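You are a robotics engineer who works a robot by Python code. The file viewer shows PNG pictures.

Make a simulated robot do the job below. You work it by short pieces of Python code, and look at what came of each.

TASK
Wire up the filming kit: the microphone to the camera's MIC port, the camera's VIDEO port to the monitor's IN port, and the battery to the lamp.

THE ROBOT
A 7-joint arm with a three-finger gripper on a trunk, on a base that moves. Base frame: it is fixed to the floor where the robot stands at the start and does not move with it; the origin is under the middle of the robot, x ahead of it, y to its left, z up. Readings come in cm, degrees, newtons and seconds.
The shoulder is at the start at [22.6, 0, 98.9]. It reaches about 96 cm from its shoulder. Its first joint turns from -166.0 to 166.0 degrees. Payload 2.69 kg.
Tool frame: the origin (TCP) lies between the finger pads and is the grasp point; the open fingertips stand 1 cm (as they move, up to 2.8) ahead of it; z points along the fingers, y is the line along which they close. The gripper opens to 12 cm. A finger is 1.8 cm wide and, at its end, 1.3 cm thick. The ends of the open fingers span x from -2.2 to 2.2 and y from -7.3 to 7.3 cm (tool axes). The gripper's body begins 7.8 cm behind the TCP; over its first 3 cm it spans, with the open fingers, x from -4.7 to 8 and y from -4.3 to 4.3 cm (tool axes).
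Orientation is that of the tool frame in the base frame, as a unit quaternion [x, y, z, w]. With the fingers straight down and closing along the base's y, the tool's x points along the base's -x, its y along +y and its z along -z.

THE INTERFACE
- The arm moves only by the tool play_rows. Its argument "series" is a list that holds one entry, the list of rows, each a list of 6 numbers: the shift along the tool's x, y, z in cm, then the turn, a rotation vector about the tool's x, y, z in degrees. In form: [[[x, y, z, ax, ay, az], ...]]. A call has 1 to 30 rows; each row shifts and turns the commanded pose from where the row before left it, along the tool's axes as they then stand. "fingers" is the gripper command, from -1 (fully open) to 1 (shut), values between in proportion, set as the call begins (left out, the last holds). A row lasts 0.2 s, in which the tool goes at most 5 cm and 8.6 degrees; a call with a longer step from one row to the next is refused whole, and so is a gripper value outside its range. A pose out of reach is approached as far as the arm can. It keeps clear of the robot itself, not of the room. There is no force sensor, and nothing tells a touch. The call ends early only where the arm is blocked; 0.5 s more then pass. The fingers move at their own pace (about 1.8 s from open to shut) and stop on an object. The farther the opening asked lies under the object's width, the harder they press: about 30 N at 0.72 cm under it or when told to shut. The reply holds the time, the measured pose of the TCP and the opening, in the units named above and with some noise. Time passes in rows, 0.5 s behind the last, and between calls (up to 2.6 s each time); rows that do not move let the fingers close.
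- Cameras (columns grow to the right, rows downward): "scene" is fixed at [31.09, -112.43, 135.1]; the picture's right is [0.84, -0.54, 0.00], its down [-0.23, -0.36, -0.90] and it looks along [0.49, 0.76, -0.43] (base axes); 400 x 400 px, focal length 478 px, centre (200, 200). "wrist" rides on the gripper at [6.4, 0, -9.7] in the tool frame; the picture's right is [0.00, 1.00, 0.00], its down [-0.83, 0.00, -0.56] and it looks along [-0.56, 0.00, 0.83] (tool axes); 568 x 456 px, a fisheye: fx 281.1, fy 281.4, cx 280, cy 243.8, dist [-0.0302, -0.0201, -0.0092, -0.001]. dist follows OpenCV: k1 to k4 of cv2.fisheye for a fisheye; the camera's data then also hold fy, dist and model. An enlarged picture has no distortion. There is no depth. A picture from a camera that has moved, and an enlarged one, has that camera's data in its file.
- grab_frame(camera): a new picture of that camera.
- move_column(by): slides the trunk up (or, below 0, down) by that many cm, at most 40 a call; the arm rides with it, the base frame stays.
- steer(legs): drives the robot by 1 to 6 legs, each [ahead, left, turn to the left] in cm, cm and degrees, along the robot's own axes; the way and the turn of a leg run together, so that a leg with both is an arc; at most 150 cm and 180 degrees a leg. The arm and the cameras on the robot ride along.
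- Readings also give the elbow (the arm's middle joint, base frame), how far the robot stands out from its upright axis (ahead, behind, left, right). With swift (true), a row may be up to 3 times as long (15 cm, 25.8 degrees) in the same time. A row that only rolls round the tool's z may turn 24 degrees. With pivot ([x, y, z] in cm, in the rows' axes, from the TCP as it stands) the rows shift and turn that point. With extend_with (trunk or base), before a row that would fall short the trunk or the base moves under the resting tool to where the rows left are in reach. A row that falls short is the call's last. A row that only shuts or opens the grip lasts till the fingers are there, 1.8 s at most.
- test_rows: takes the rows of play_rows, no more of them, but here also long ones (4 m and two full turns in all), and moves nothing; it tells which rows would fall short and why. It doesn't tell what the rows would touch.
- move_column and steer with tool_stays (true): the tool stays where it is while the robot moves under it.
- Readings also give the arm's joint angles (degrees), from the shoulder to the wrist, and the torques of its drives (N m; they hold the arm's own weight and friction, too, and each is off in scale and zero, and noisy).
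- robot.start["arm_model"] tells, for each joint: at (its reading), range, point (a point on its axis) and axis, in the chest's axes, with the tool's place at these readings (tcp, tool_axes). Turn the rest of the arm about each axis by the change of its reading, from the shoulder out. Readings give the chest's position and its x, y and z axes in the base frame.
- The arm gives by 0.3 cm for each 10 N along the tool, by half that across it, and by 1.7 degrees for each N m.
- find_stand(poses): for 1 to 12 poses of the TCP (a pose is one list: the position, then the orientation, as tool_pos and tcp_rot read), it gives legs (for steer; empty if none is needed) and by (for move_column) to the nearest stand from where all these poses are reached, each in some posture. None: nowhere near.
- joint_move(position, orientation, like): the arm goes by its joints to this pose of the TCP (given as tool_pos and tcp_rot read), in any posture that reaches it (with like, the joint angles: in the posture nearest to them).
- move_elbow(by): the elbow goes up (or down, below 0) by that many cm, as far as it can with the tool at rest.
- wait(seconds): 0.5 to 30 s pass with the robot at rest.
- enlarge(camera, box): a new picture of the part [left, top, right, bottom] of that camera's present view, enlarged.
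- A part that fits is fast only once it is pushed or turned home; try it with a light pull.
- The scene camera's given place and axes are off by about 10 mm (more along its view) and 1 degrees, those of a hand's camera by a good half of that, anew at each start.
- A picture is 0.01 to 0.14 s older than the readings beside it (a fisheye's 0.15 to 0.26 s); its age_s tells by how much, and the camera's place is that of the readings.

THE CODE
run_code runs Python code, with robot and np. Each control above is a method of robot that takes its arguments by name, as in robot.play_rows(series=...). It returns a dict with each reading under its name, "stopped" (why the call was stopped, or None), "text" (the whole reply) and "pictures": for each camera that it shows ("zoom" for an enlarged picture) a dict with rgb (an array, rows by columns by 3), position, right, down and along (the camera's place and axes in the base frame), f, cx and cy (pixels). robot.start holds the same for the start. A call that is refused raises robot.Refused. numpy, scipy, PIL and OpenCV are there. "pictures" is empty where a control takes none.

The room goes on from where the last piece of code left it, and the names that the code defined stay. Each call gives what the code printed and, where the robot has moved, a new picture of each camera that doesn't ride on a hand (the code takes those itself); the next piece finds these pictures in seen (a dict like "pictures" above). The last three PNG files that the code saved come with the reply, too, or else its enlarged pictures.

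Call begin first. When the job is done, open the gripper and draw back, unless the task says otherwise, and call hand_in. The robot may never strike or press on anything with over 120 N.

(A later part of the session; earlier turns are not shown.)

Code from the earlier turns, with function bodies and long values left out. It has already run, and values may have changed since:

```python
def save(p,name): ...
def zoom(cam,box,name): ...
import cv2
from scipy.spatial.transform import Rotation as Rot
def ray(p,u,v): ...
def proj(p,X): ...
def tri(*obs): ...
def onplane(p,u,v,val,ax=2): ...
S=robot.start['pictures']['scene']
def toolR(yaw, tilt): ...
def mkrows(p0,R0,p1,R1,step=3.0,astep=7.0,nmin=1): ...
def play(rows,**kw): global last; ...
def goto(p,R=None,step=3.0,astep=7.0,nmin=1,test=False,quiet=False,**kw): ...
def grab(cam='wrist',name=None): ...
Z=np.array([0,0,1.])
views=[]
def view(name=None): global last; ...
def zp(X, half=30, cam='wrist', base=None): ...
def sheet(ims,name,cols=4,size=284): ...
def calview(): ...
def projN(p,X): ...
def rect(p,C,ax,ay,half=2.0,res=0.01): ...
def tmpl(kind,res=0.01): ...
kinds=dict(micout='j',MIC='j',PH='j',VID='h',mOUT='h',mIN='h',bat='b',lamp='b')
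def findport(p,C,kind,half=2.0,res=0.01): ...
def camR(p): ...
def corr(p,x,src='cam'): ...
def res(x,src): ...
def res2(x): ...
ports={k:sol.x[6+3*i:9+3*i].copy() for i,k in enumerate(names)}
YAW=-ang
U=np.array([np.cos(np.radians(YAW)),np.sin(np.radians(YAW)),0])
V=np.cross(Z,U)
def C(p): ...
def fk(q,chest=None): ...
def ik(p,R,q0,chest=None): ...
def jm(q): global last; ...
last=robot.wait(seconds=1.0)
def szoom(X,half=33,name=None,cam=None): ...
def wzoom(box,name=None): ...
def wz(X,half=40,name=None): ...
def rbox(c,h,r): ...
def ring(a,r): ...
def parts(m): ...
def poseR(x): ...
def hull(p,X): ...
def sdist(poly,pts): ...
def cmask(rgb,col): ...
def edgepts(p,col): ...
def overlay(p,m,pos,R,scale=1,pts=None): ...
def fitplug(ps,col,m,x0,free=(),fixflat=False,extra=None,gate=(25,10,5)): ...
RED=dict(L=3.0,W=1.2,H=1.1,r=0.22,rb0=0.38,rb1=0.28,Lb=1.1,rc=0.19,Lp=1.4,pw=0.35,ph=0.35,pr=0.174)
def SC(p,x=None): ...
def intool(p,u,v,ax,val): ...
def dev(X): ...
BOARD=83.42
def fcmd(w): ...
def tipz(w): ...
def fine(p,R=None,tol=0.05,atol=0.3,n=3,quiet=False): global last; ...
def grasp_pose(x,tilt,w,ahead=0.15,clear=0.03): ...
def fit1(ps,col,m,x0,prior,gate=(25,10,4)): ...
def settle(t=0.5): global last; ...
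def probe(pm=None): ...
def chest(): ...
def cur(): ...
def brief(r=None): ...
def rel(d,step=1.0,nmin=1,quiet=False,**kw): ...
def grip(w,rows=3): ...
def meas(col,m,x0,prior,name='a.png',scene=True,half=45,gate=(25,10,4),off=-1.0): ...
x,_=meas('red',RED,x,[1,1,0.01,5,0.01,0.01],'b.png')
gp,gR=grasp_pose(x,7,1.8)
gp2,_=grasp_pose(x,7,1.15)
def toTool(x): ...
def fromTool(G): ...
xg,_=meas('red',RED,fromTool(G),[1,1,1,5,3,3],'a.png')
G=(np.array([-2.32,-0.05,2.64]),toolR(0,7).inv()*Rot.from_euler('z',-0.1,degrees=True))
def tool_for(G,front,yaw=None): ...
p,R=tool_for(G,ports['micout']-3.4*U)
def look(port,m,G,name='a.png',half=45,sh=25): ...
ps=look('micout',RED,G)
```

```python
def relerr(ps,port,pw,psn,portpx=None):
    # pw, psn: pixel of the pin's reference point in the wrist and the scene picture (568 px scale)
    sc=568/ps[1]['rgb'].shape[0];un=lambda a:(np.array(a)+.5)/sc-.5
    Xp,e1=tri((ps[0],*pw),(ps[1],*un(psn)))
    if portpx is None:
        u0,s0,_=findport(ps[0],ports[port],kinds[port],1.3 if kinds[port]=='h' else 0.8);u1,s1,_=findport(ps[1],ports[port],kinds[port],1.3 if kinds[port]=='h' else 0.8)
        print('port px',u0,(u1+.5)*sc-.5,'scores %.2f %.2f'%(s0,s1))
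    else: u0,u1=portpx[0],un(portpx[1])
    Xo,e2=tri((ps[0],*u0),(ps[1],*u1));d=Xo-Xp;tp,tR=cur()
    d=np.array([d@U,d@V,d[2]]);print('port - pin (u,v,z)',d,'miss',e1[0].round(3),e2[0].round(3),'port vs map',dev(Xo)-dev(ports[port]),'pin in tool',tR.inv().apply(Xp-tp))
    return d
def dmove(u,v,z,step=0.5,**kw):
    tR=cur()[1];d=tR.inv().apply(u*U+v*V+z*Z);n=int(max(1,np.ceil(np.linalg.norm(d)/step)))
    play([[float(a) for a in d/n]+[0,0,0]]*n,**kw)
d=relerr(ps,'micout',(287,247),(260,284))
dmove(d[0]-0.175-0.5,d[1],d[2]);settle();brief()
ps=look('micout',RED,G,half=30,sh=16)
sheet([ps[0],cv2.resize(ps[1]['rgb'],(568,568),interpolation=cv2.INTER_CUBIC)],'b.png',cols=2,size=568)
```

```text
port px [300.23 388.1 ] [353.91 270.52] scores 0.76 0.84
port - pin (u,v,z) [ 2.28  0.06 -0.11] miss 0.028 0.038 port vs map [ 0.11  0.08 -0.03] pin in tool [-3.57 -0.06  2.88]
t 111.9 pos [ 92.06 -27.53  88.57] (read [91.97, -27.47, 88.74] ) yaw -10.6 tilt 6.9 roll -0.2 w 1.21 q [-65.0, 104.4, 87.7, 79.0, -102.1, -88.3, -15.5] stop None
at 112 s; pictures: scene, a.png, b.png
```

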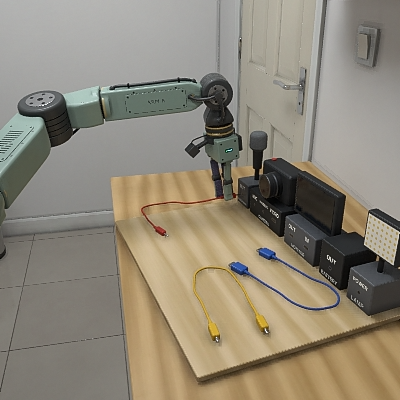

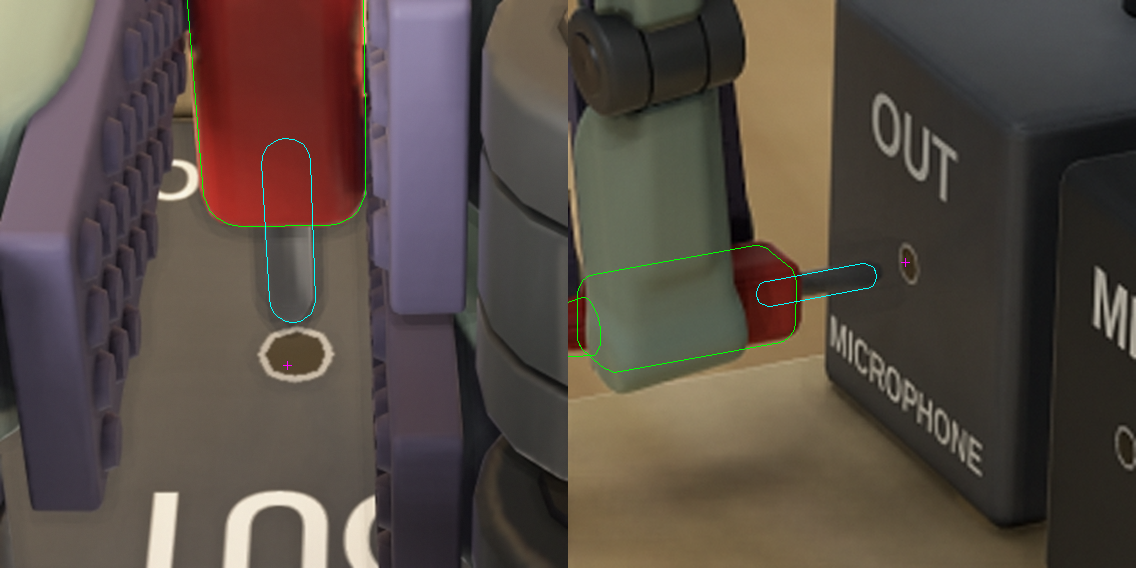

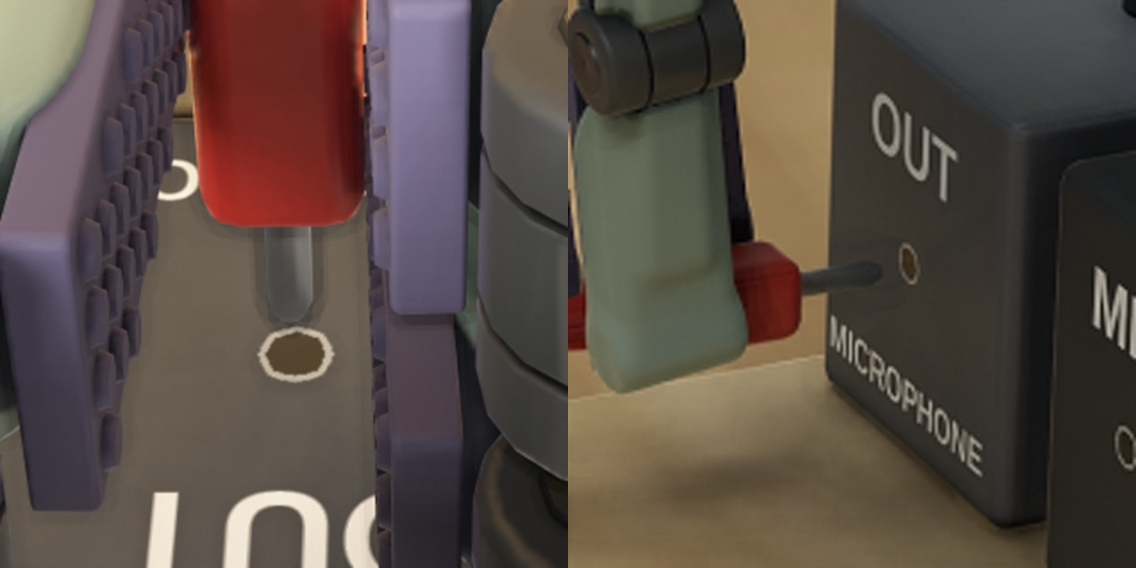

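```python
d=relerr(ps,'micout',(291,299),(302,273))
print(last['joint torques'])
if abs(d[1])<0.12 and abs(d[2])<0.12:
    dmove(d[0]-0.3,d[1],d[2],step=0.2);dmove(0.8,0,0,step=0.15);settle();brief();print(last['joint torques'])
    ps=look('micout',RED,G,half=30,sh=16)
```

```text
port px [295.32 353.43] [340.52 263.37] scores 0.77 0.84
port - pin (u,v,z) [0.6  0.02 0.03] miss 0.046 0.049 port vs map [ 0.05  0.06 -0.1 ] pin in tool [-3.59 -0.07  2.79]
[2.34, 18.71, -8.86, -0.82, 0.01, 0.2, 0.3]
t 114.7 pos [ 93.02 -27.68  88.68] (read [92.86, -27.75, 88.78] ) yaw -10.7 tilt 6.8 roll -0.2 w 1.22 q [-63.1, 104.1, 87.9, 76.1, -101.7, -88.8, -14.4] stop None
[2.94, 19.05, -9.02, -1.0, 0.37, 0.96, 0.32]
at 115 s; pictures: scene, a.png
```

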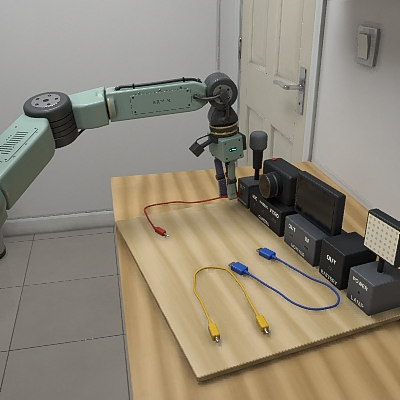

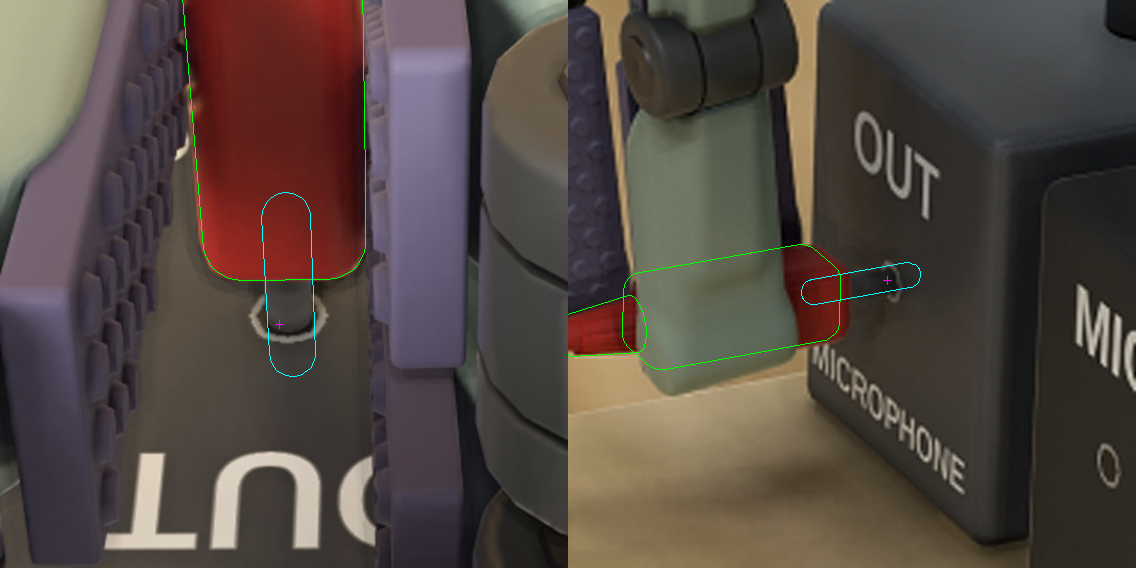

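```python
def tq(n=4):
    T=[]
    for i in range(n): settle();T.append(last['joint torques'])
    return np.mean(T,0)
def jac():
    q=np.array(last['joint angles']);p0=fk(q,chest())[0];J=[]
    for i in range(7):
        dq=q.copy();dq[i]+=0.01;J.append((fk(dq,chest())[0]-p0)/np.radians(0.01)/100)
    return np.array(J)
def force(T,T0):
    F=np.linalg.lstsq(jac(),T-T0,rcond=None)[0];return np.array([F@U,F@V,F[2]])
T0=tq(2)
for s_ in(0.4,0.35):
    dmove(s_,0,0,step=0.12);T=tq(2);brief();print(T,force(T,T0),'front gap',-dev(fromTool(G)[:3])[0])
ps=look('micout',RED,G,half=30,sh=16)
sheet([ps[0],cv2.resize(ps[1]['rgb'],(568,568),interpolation=cv2.INTER_CUBIC)],'b.png',cols=2,size=568)
```

```text
t 117.6 pos [ 93.29 -27.77  88.63] (read [93.22, -27.85, 88.75] ) yaw -10.9 tilt 6.5 roll -0.3 w 1.22 q [-62.4, 103.9, 88.0, 75.0, -101.7, -89.1, -13.8] stop None
[ 2.94 19.48 -9.02 -1.83  0.96  1.9   0.21] [4.18 1.52 0.15] front gap 0.6041686841180858
t 119.5 pos [ 93.49 -27.76  88.72] (read [93.54, -27.84, 88.83] ) yaw -10.8 tilt 6.2 roll -0.3 w 1.22 q [-61.8, 103.9, 88.1, 74.0, -101.7, -89.6, -13.5] stop None
[ 4.12 19.88 -9.98 -2.01  1.52  3.37  0.18] [9.85 1.58 0.41] front gap 0.42923803024410123
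at 120 s; pictures: scene, a.png, b.png
```

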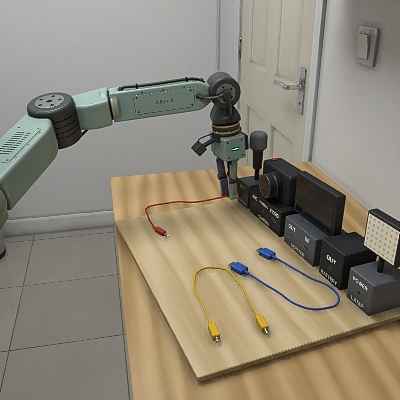

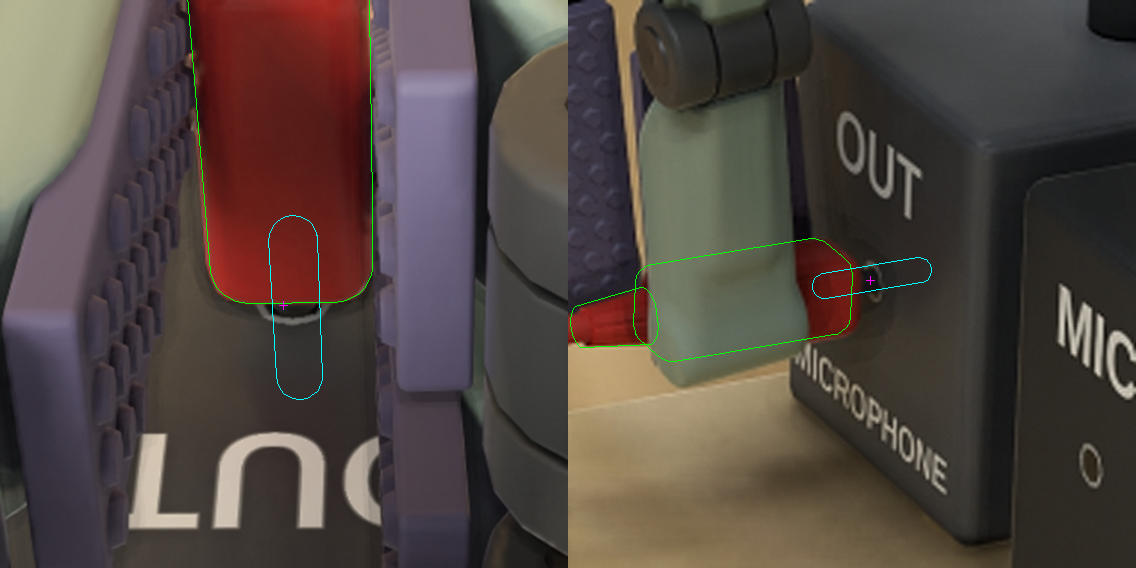

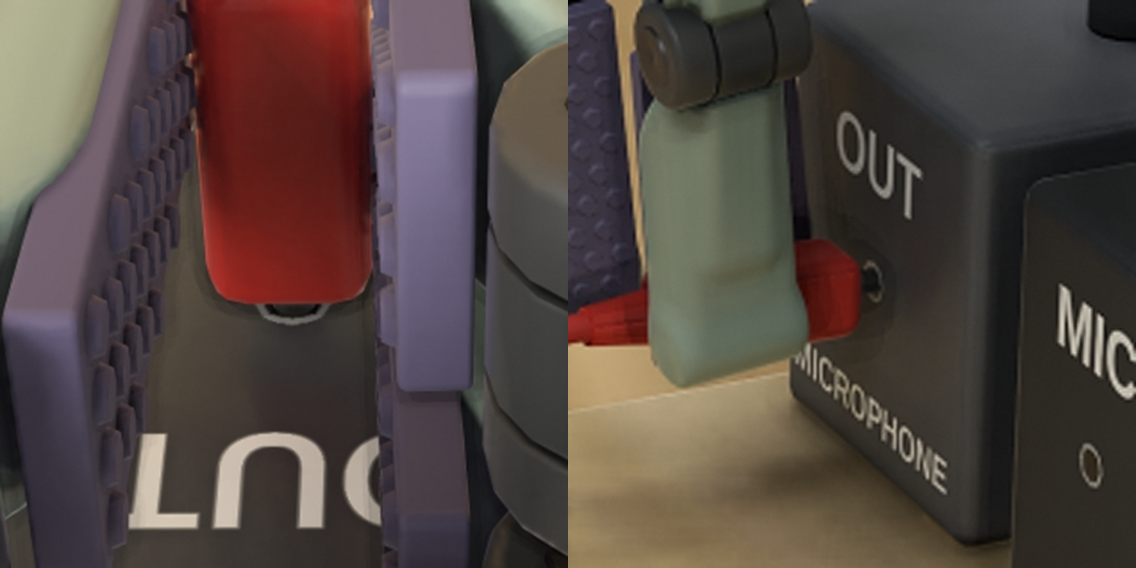

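```python
def push(n,s_=0.15,Fmax=24):
    for i in range(n):
        dmove(s_,0,0,step=0.1);T=tq(2);F=force(T,T0);print('F',F,'tool',dev(cur()[0]),'gap %.2f'%-dev(fromTool(G)[:3])[0],'w',last['width'])
        if F[0]>Fmax: break
push(4)
ps=look('micout',RED,G,half=30,sh=16)
```

```text
F [6.36 0.98 0.48] tool [-2.81  6.43  2.32] gap 0.21 w 1.22
F [6.37 1.37 0.63] tool [-2.7   6.5   2.38] gap 0.10 w 1.22
F [8.88 0.44 0.26] tool [-2.61  6.53  2.42] gap 0.01 w 1.22
F [12.63  0.67 -1.23] tool [-2.6   6.48  2.34] gap 0.01 w 1.22
at 126 s; pictures: scene, a.png
```

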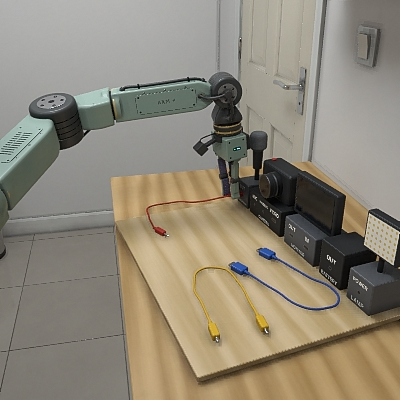

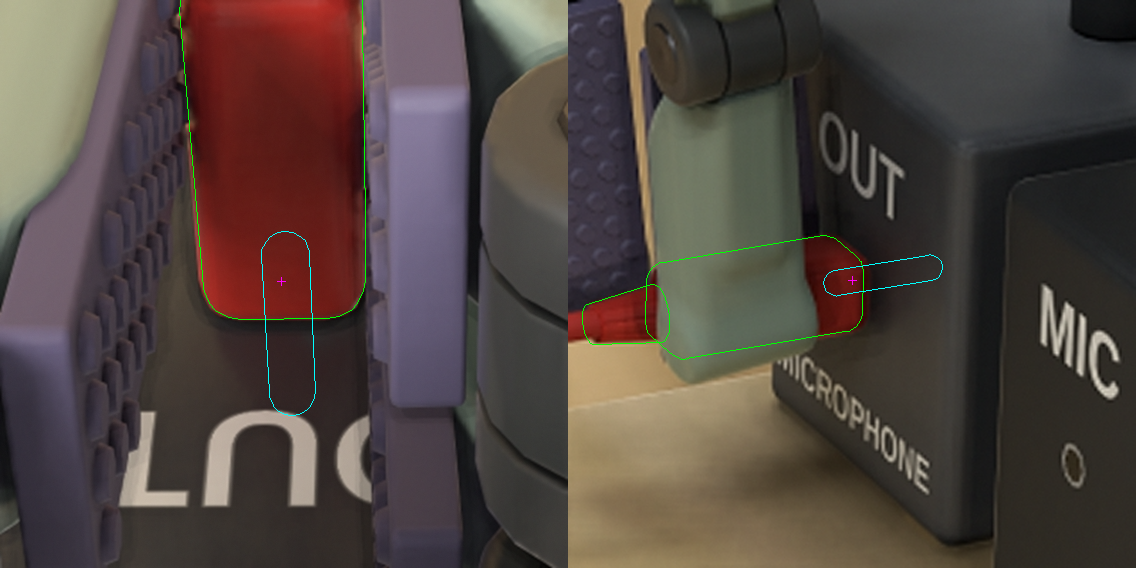

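```python
push(1)
for i in range(7):
    dmove(-0.12,0,0,step=0.12);T=tq(2);F=force(T,T0);print('F',F,'tool',dev(cur()[0]),'gap %.2f'%-dev(fromTool(G)[:3])[0])
    if F[0]<-4: break
ps=look('micout',RED,G,half=30,sh=16)
```

```text
F [15.4   0.29 -0.38] tool [-2.46  6.4   2.37] gap -0.12 w 1.22
F [12.92  1.   -1.27] tool [-2.51  6.51  2.4 ] gap -0.08
F [ 8.03 -0.72  0.71] tool [-2.53  6.43  2.43] gap -0.07
F [ 5.3  -0.64  0.26] tool [-2.56  6.5   2.41] gap -0.05
F [2.57 0.35 0.22] tool [-2.56  6.46  2.37] gap -0.05
F [-3.91 -0.77  1.03] tool [-2.59  6.51  2.38] gap -0.03
F [-7.03 -0.46  0.52] tool [-2.58  6.49  2.43] gap -0.04
at 137 s; pictures: scene, a.png
```

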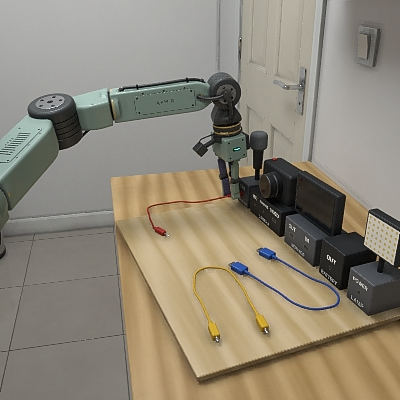

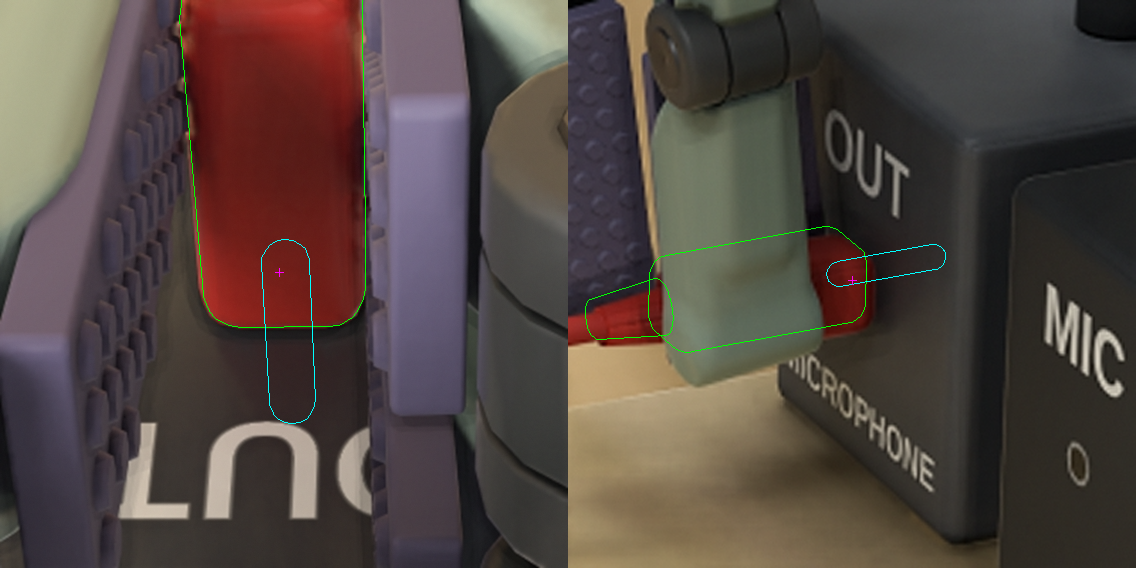

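```python
dmove(0.55,0,0,step=0.12);print(force(tq(2),T0));dmove(-0.25,0,0,step=0.12);print(force(tq(1),T0))
grip(2.4,4);dmove(-0.4,0,0.3);dmove(-1.0,0,4,step=0.8);settle();brief()
xin=np.r_[ports['micout'],YAW,0,0]
x,_=meas('red',RED,xin,[1,1,1,5,3,3],'a.png');print(dev(x[:3])-dev(ports['micout']))
goto([78,-30,96],toolR(-50,5));view('w.png')
```

```text
[ 7.04 -0.62  0.18]
[ 2.24 -2.25  0.28]
t 143.7 pos [ 92.63 -27.57  92.93] (read [92.64, -27.57, 93.16] ) yaw -10.5 tilt 6.6 roll -0.1 w 2.41 q [-62.7, 106.5, 84.9, 73.9, -103.1, -92.9, -13.7] stop None
plug [ 96.46 -28.43  86.29 -10.83   1.34   0.78] rms 1.18 in tool [-3.13 -0.14  7.04]
[ 0.05  0.05 -0.07]
t 145.4 pos [ 78.03 -29.88  96.12] (read [78.03, -29.87, 96.12] ) yaw -50.2 tilt 5.4 roll 0.3 w 2.45 q [-81.1, 106.5, 72.0, 103.1, -111.5, -97.6, 11.7] stop None
at 146 s; pictures: scene, a.png, w.png
```

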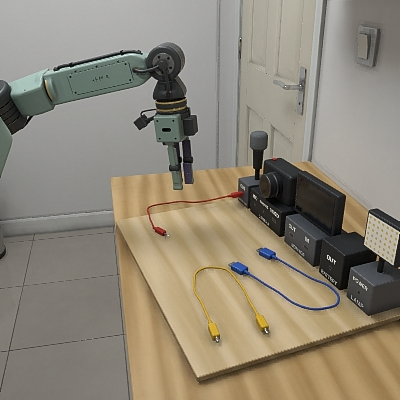

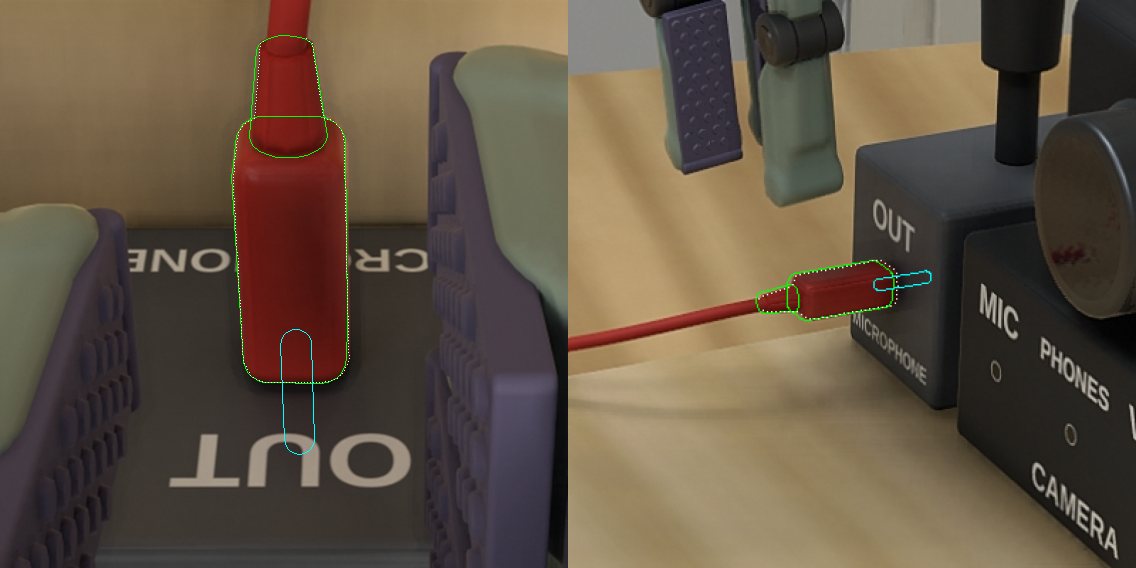

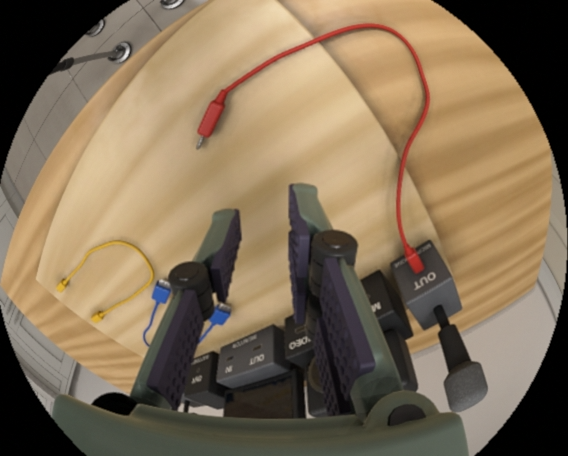

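```python
def guess(v,tip,boot,m):
    zc=BOARD+m['H']/2+0.02
    t=onplane(C(v),*tip,zc);e=onplane(C(v),*boot,zc);a=(t-e)/np.linalg.norm(t-e)
    return np.r_[(t+e)/2+a*((m['L']+m['Lb']-m['Lp'])/2),np.degrees(np.arctan2(a[1],a[0])),0,0]
x0=guess(views[-1],(199,147),(224,91),RED);print(x0)
x,_=meas('red',RED,x0,[1,1,0.02,5,0.02,0.02],'a.png')
gp,gR=grasp_pose(x,7,1.9)
goto(gp+[0,0,6],gR,fingers=fcmd(2.2));goto(gp+[0,0,1.5],gR,step=1.5);settle()
x,_=meas('red',RED,x,[1,1,0.02,5,0.02,0.02],'b.png')
```

```text
[ 72.87 -31.57  84.02 -78.34   0.     0.  ]
plug [ 72.84 -31.69  84.   -79.7    0.    -0.01] rms 1.13 in tool [ 3.09 -5.18 11.86]
t 147.3 pos [ 72.22 -29.21  92.08] (read [72.21, -29.21, 92.11] ) yaw -80.0 tilt 6.8 roll 0.1 w 2.22 q [-88.3, 97.9, 69.6, 114.3, -110.3, -99.5, 38.2] stop None
t 148.4 pos [ 72.3  -29.08  88.01] (read [72.25, -29.09, 88.0] ) yaw -79.5 tilt 7.1 roll -0.3 w 2.22 q [-89.0, 95.0, 73.9, 116.3, -106.5, -96.7, 38.1] stop None
plug [ 72.76 -31.66  84.02 -79.58   0.01  -0.01] rms 1.05 in tool [-2.08 -0.06  4.3 ]
at 149 s; pictures: scene, a.png, b.png
```

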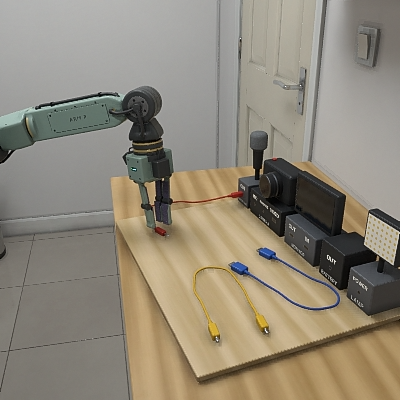

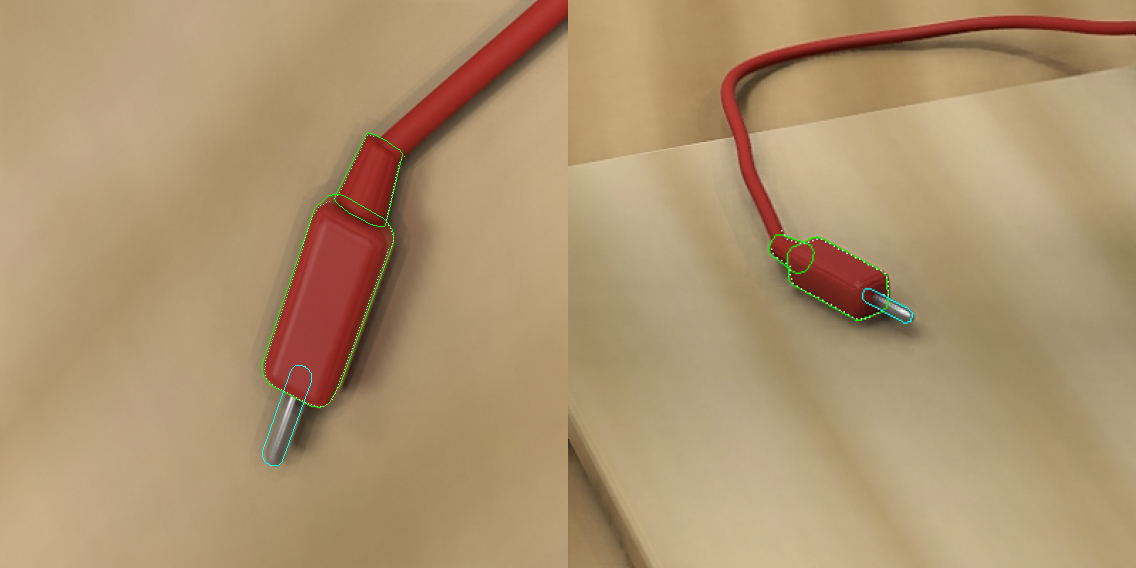

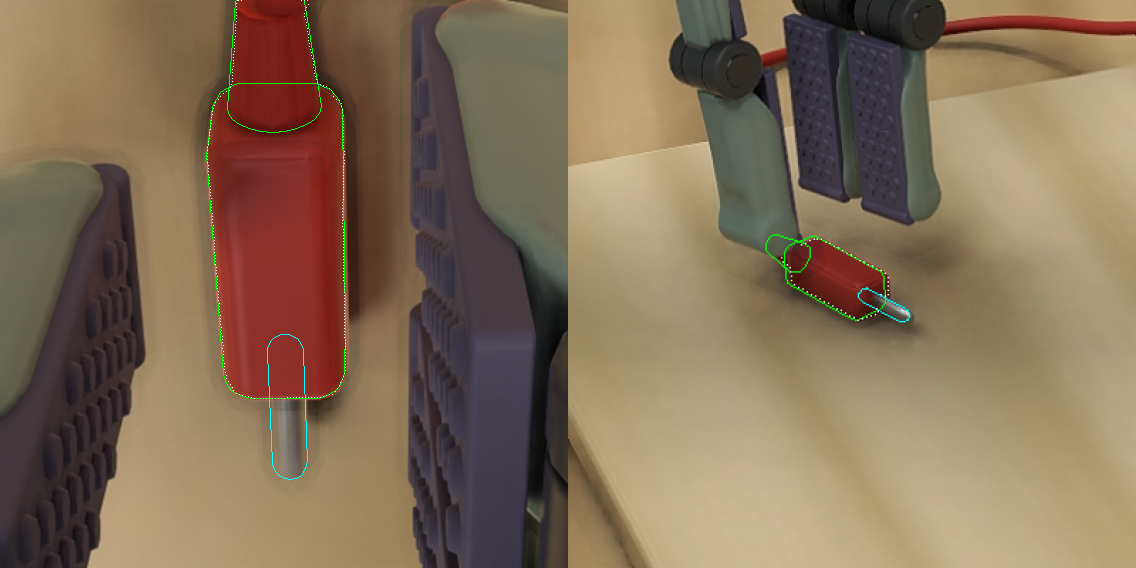

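```python
def pick(col,m,x,tilt,ahead=0.15):
    Wd=m['W']+0.05
    gp,gR=grasp_pose(x,tilt,Wd+0.7,ahead)
    goto(gp+[0,0,0.2],gR,step=0.4,quiet=True);grip(Wd+0.2,4)
    gp2,_=grasp_pose(x,tilt,Wd,ahead,clear=0.05);d=gp2-cur()[0];rel(d+[0,0,-0.05]);print(last['joint torques'])
    grip(0,6);settle();brief();print(last['joint torques'])
    xx=x.copy();xx[2]=BOARD+m['H']/2+0.02
    xg,_=meas(col,m,xx,[1,1,0.003,5,0.01,0.01],'a.png',scene=False)
    return toTool(xg)
G=pick('red',RED,x,7)
rel([0,0,3],step=0.7);settle()
x=fromTool(G);a=C(wz(x[:3]+poseR(x).apply([-1,0,0]),45));b=SC(szoom(x[:3],20,cam=SC(S)))
sheet([overlay(a,RED,x[:3],poseR(x)),overlay(b,RED,x[:3],poseR(x),scale=568/400)],'b.png',cols=2,size=568)
```

```text
t 151.6 pos [ 72.3  -29.08  86.34] (read [72.29, -29.15, 86.45] ) yaw -79.3 tilt 7.0 roll 0.3 w 1.44 q [-89.8, 94.8, 75.5, 117.6, -105.2, -94.8, 38.1] stop None
[2.28, 12.84, -7.71, 0.53, -0.18, 0.21, 0.25]
t 153.9 pos [ 72.31 -29.13  86.34] (read [72.29, -29.15, 86.42] ) yaw -79.4 tilt 6.9 roll 0.5 w 1.18 q [-89.8, 94.8, 75.5, 117.7, -105.1, -94.7, 38.1] stop None
[2.39, 13.48, -7.87, -0.17, -0.36, -0.18, 0.31]
plug [ 72.77 -31.74  84.02 -79.61   0.01  -0.01] rms 1.34 in tool [-2.35 -0.05  2.63]
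t 155.4 pos [ 72.25 -29.06  89.25] (read [72.27, -29.08, 89.36] ) yaw -79.4 tilt 6.9 roll 0.3 w 1.18 q [-89.2, 96.5, 72.2, 116.0, -108.0, -97.3, 38.0] stop None
at 156 s; pictures: scene, a.png, b.png
```

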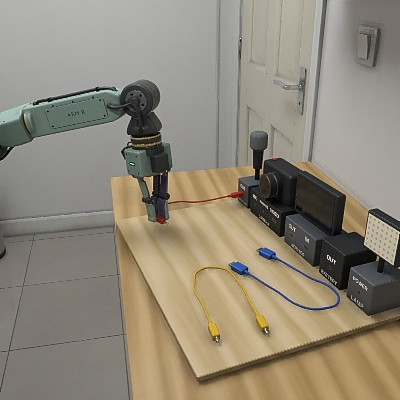

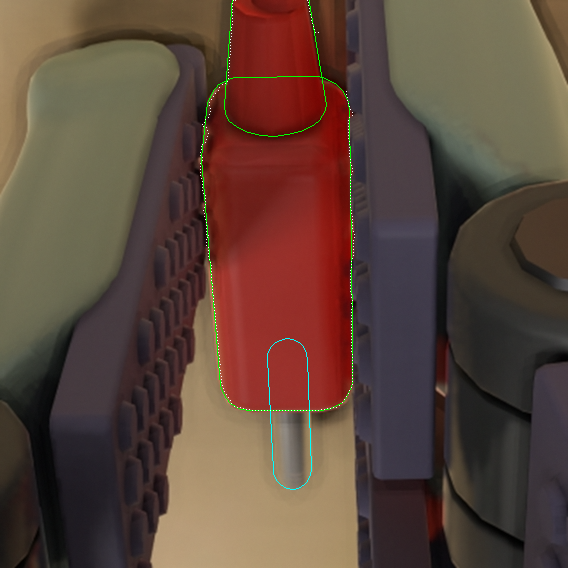

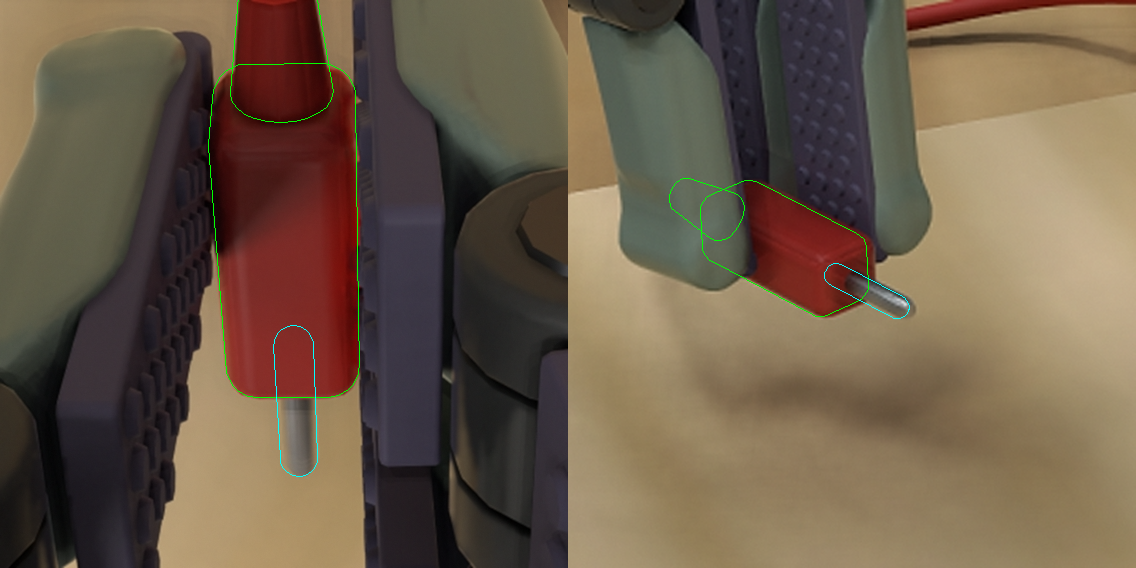

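```python
p,R=tool_for(G,ports['MIC']-13*U-1.5*V+0.5*Z)
goto(p,R,step=1.5,astep=4)
p,R=tool_for(G,ports['MIC']-3.2*U)
goto(p,R,step=1.0);fine(p,R,tol=0.12);settle()
view('w.png')
def look(port,m,G,name='a.png',half=30,sh=18):
    x=fromTool(G);X=(ports[port]+x[:3])/2
    ps=[C(wz(X,half)),SC(szoom(X,sh,cam=SC(S)))];ims=[];raw=[]
    for p in ps:
        sc=568/p['rgb'].shape[0];im=overlay(p,m,x[:3],poseR(x),scale=sc).copy();uv=(projN(p,ports[port])+.5)*sc-.5
        cv2.drawMarker(im,tuple(int(round(a)) for a in uv),(255,0,255),cv2.MARKER_CROSS,9);ims.append(im)
        raw.append((255*(cv2.resize(p['rgb'],(568,568),interpolation=cv2.INTER_CUBIC)/255.)**0.7).astype(np.uint8))
        print('model pin ref px',(projN(p,x[:3]+poseR(x).apply([m['Lp']-m['pr'],0,0]))+.5)*sc-.5)
    sheet(raw+ims,name,cols=2,size=568);return ps
ps=look('MIC',RED,G,half=40,sh=22)
```

```text
t 159.9 pos [ 79.58 -33.37  89.18] (read [79.58, -33.38, 89.24] ) yaw -10.9 tilt 6.7 roll 0.4 w 1.18 q [-78.0, 106.8, 80.9, 109.5, -104.8, -87.3, -33.6] stop None
t 162.5 pos [ 89.56 -33.44  88.6 ] (read [89.49, -33.42, 88.51] ) yaw -10.4 tilt 7.4 roll 0.5 w 1.18 q [-64.6, 106.2, 86.7, 88.5, -102.5, -87.2, -25.7] stop None
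t 163.9 pos [ 89.48 -33.45  88.66] (read [89.39, -33.42, 88.61] ) yaw -10.5 tilt 7.1 roll 0.2 w 1.18 q [-64.6, 106.1, 86.5, 88.3, -102.8, -87.5, -25.5] stop None
model pin ref px [294.14 241.62]
model pin ref px [262.84 288.17]
at 165 s; pictures: scene, w.png, a.png
```

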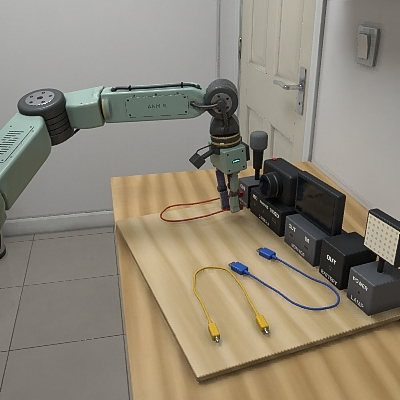

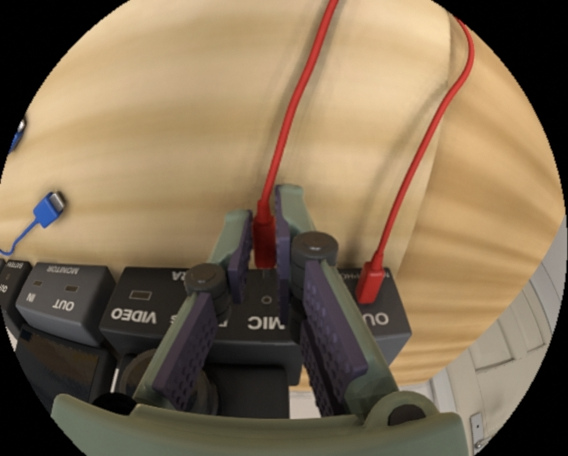

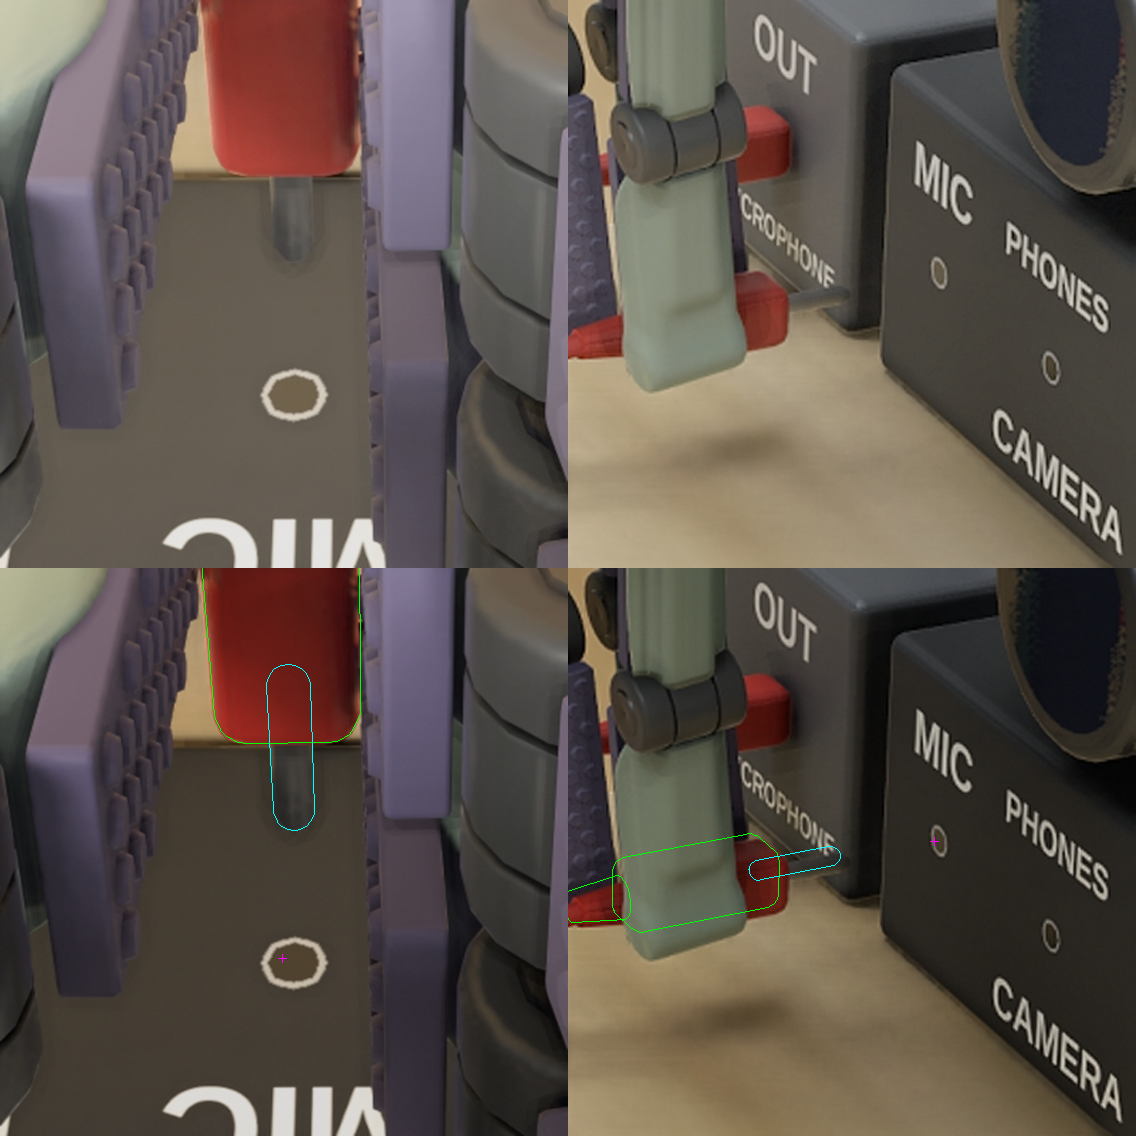

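```python
d=relerr(ps,'MIC',(294,242),(272,295))
dmove(d[0]-0.175-0.4,d[1],d[2]);settle();brief()
ps=look('MIC',RED,G,half=30,sh=16)
```

```text
port px [293.7  394.44] [370.5  272.28] scores 0.87 0.82
port - pin (u,v,z) [ 1.97 -0.05  0.1 ] miss 0.001 0.003 port vs map [ 0.16  0.1  -0.07] pin in tool [-3.73 -0.07  2.96]
t 166.4 pos [ 90.67 -33.94  88.7 ] (read [90.77, -34.03, 88.76] ) yaw -10.5 tilt 7.0 roll 0.1 w 1.18 q [-62.4, 105.7, 86.8, 85.4, -102.4, -88.0, -24.7] stop None
model pin ref px [277.13 304.49]
model pin ref px [297.15 279.24]
at 166 s; pictures: scene, a.png
```

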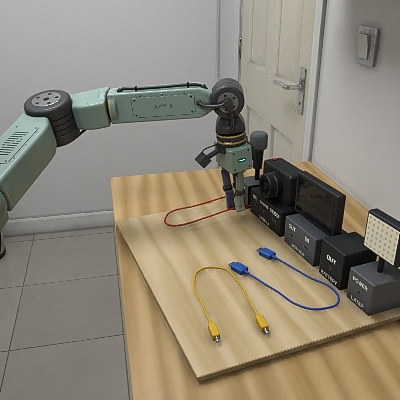

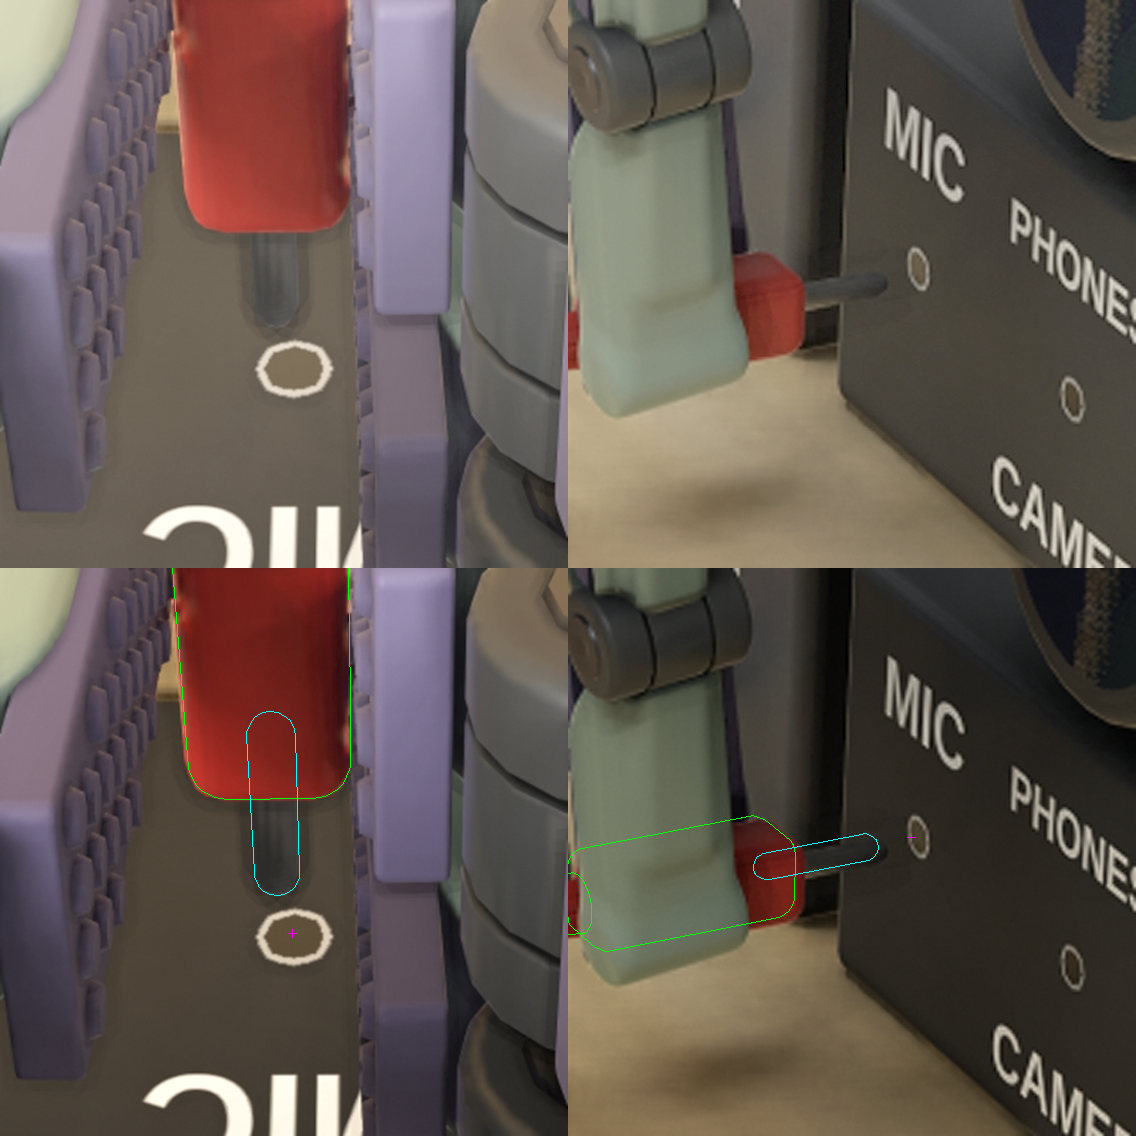

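```python
d=relerr(ps,'MIC',(277,304),(306,284))
dmove(d[0]-0.175-0.15,d[1],d[2],step=0.2);T0=tq(2);brief()
ps=look('MIC',RED,G,half=30,sh=16)
```

```text
port px [293.67 367.78] [350.01 268.88] scores 0.84 0.81
port - pin (u,v,z) [0.71 0.11 0.04] miss 0.012 0.014 port vs map [ 0.1   0.01 -0.04] pin in tool [-3.68 -0.06  2.89]
t 168.3 pos [ 91.27 -33.88  88.82] (read [91.32, -33.95, 88.79] ) yaw -10.4 tilt 7.1 roll 0.1 w 1.18 q [-61.6, 105.6, 86.9, 83.9, -102.2, -88.2, -24.1] stop None
model pin ref px [292.63 335.09]
model pin ref px [312.7  275.53]
at 168 s; pictures: scene, a.png
```

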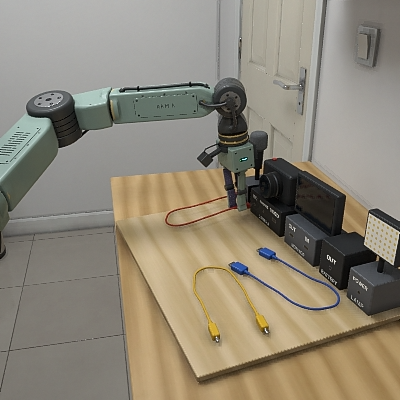

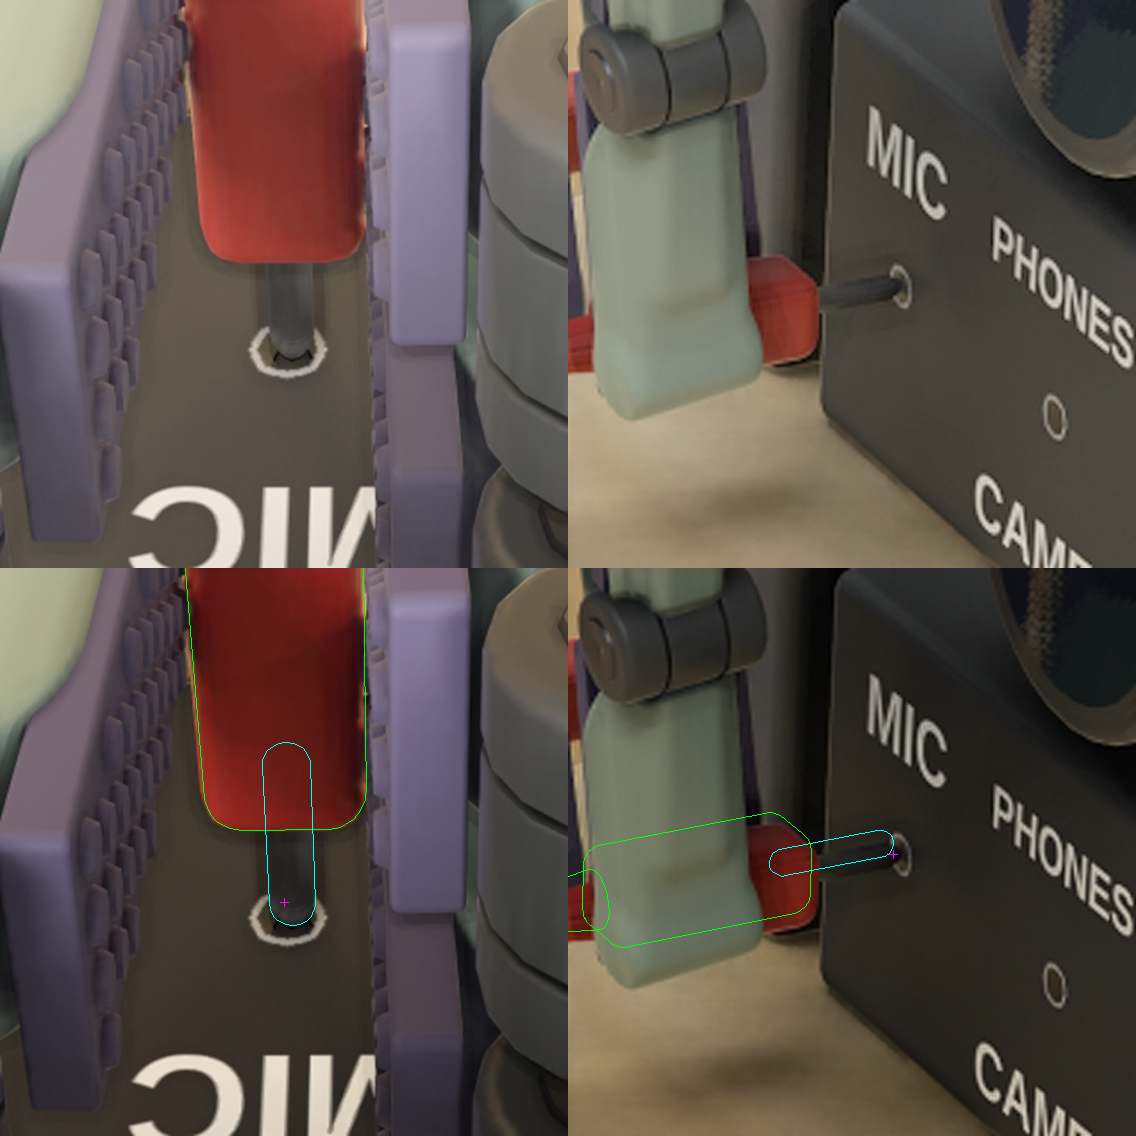

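```python
dmove(0.3,-0.04,0,step=0.15);dmove(0.4,0,0,step=0.15);T=tq(2);print(force(T,T0),-dev(fromTool(G)[:3])[0])
if force(T,T0)[0]<9: push(6,0.2,Fmax=15)
ps=look('MIC',RED,G,half=30,sh=16)
szoom(ports['MIC']+[-2,-2,6],45,'b.png',cam=SC(S));
```

```text
[5.41 0.3  1.79] 0.8556988521468378
F [3.58 1.54 2.2 ] tool [-3.3   0.1   2.47] gap 0.65 w 1.18
F [7.47 1.22 2.17] tool [-3.15  0.03  2.46] gap 0.51 w 1.18
F [11.42  1.6   1.77] tool [-3.04  0.07  2.47] gap 0.41 w 1.18
F [9.51 1.31 1.94] tool [-2.71  0.03  2.51] gap 0.07 w 1.18
F [11.81  2.7   2.16] tool [-2.62  0.09  2.42] gap -0.01 w 1.18
F [16.03  2.27  0.34] tool [-2.59  0.1   2.37] gap -0.04 w 1.18
model pin ref px [299.63 397.19]
model pin ref px [372.27 267.86]
at 182 s; pictures: scene, a.png, b.png
```

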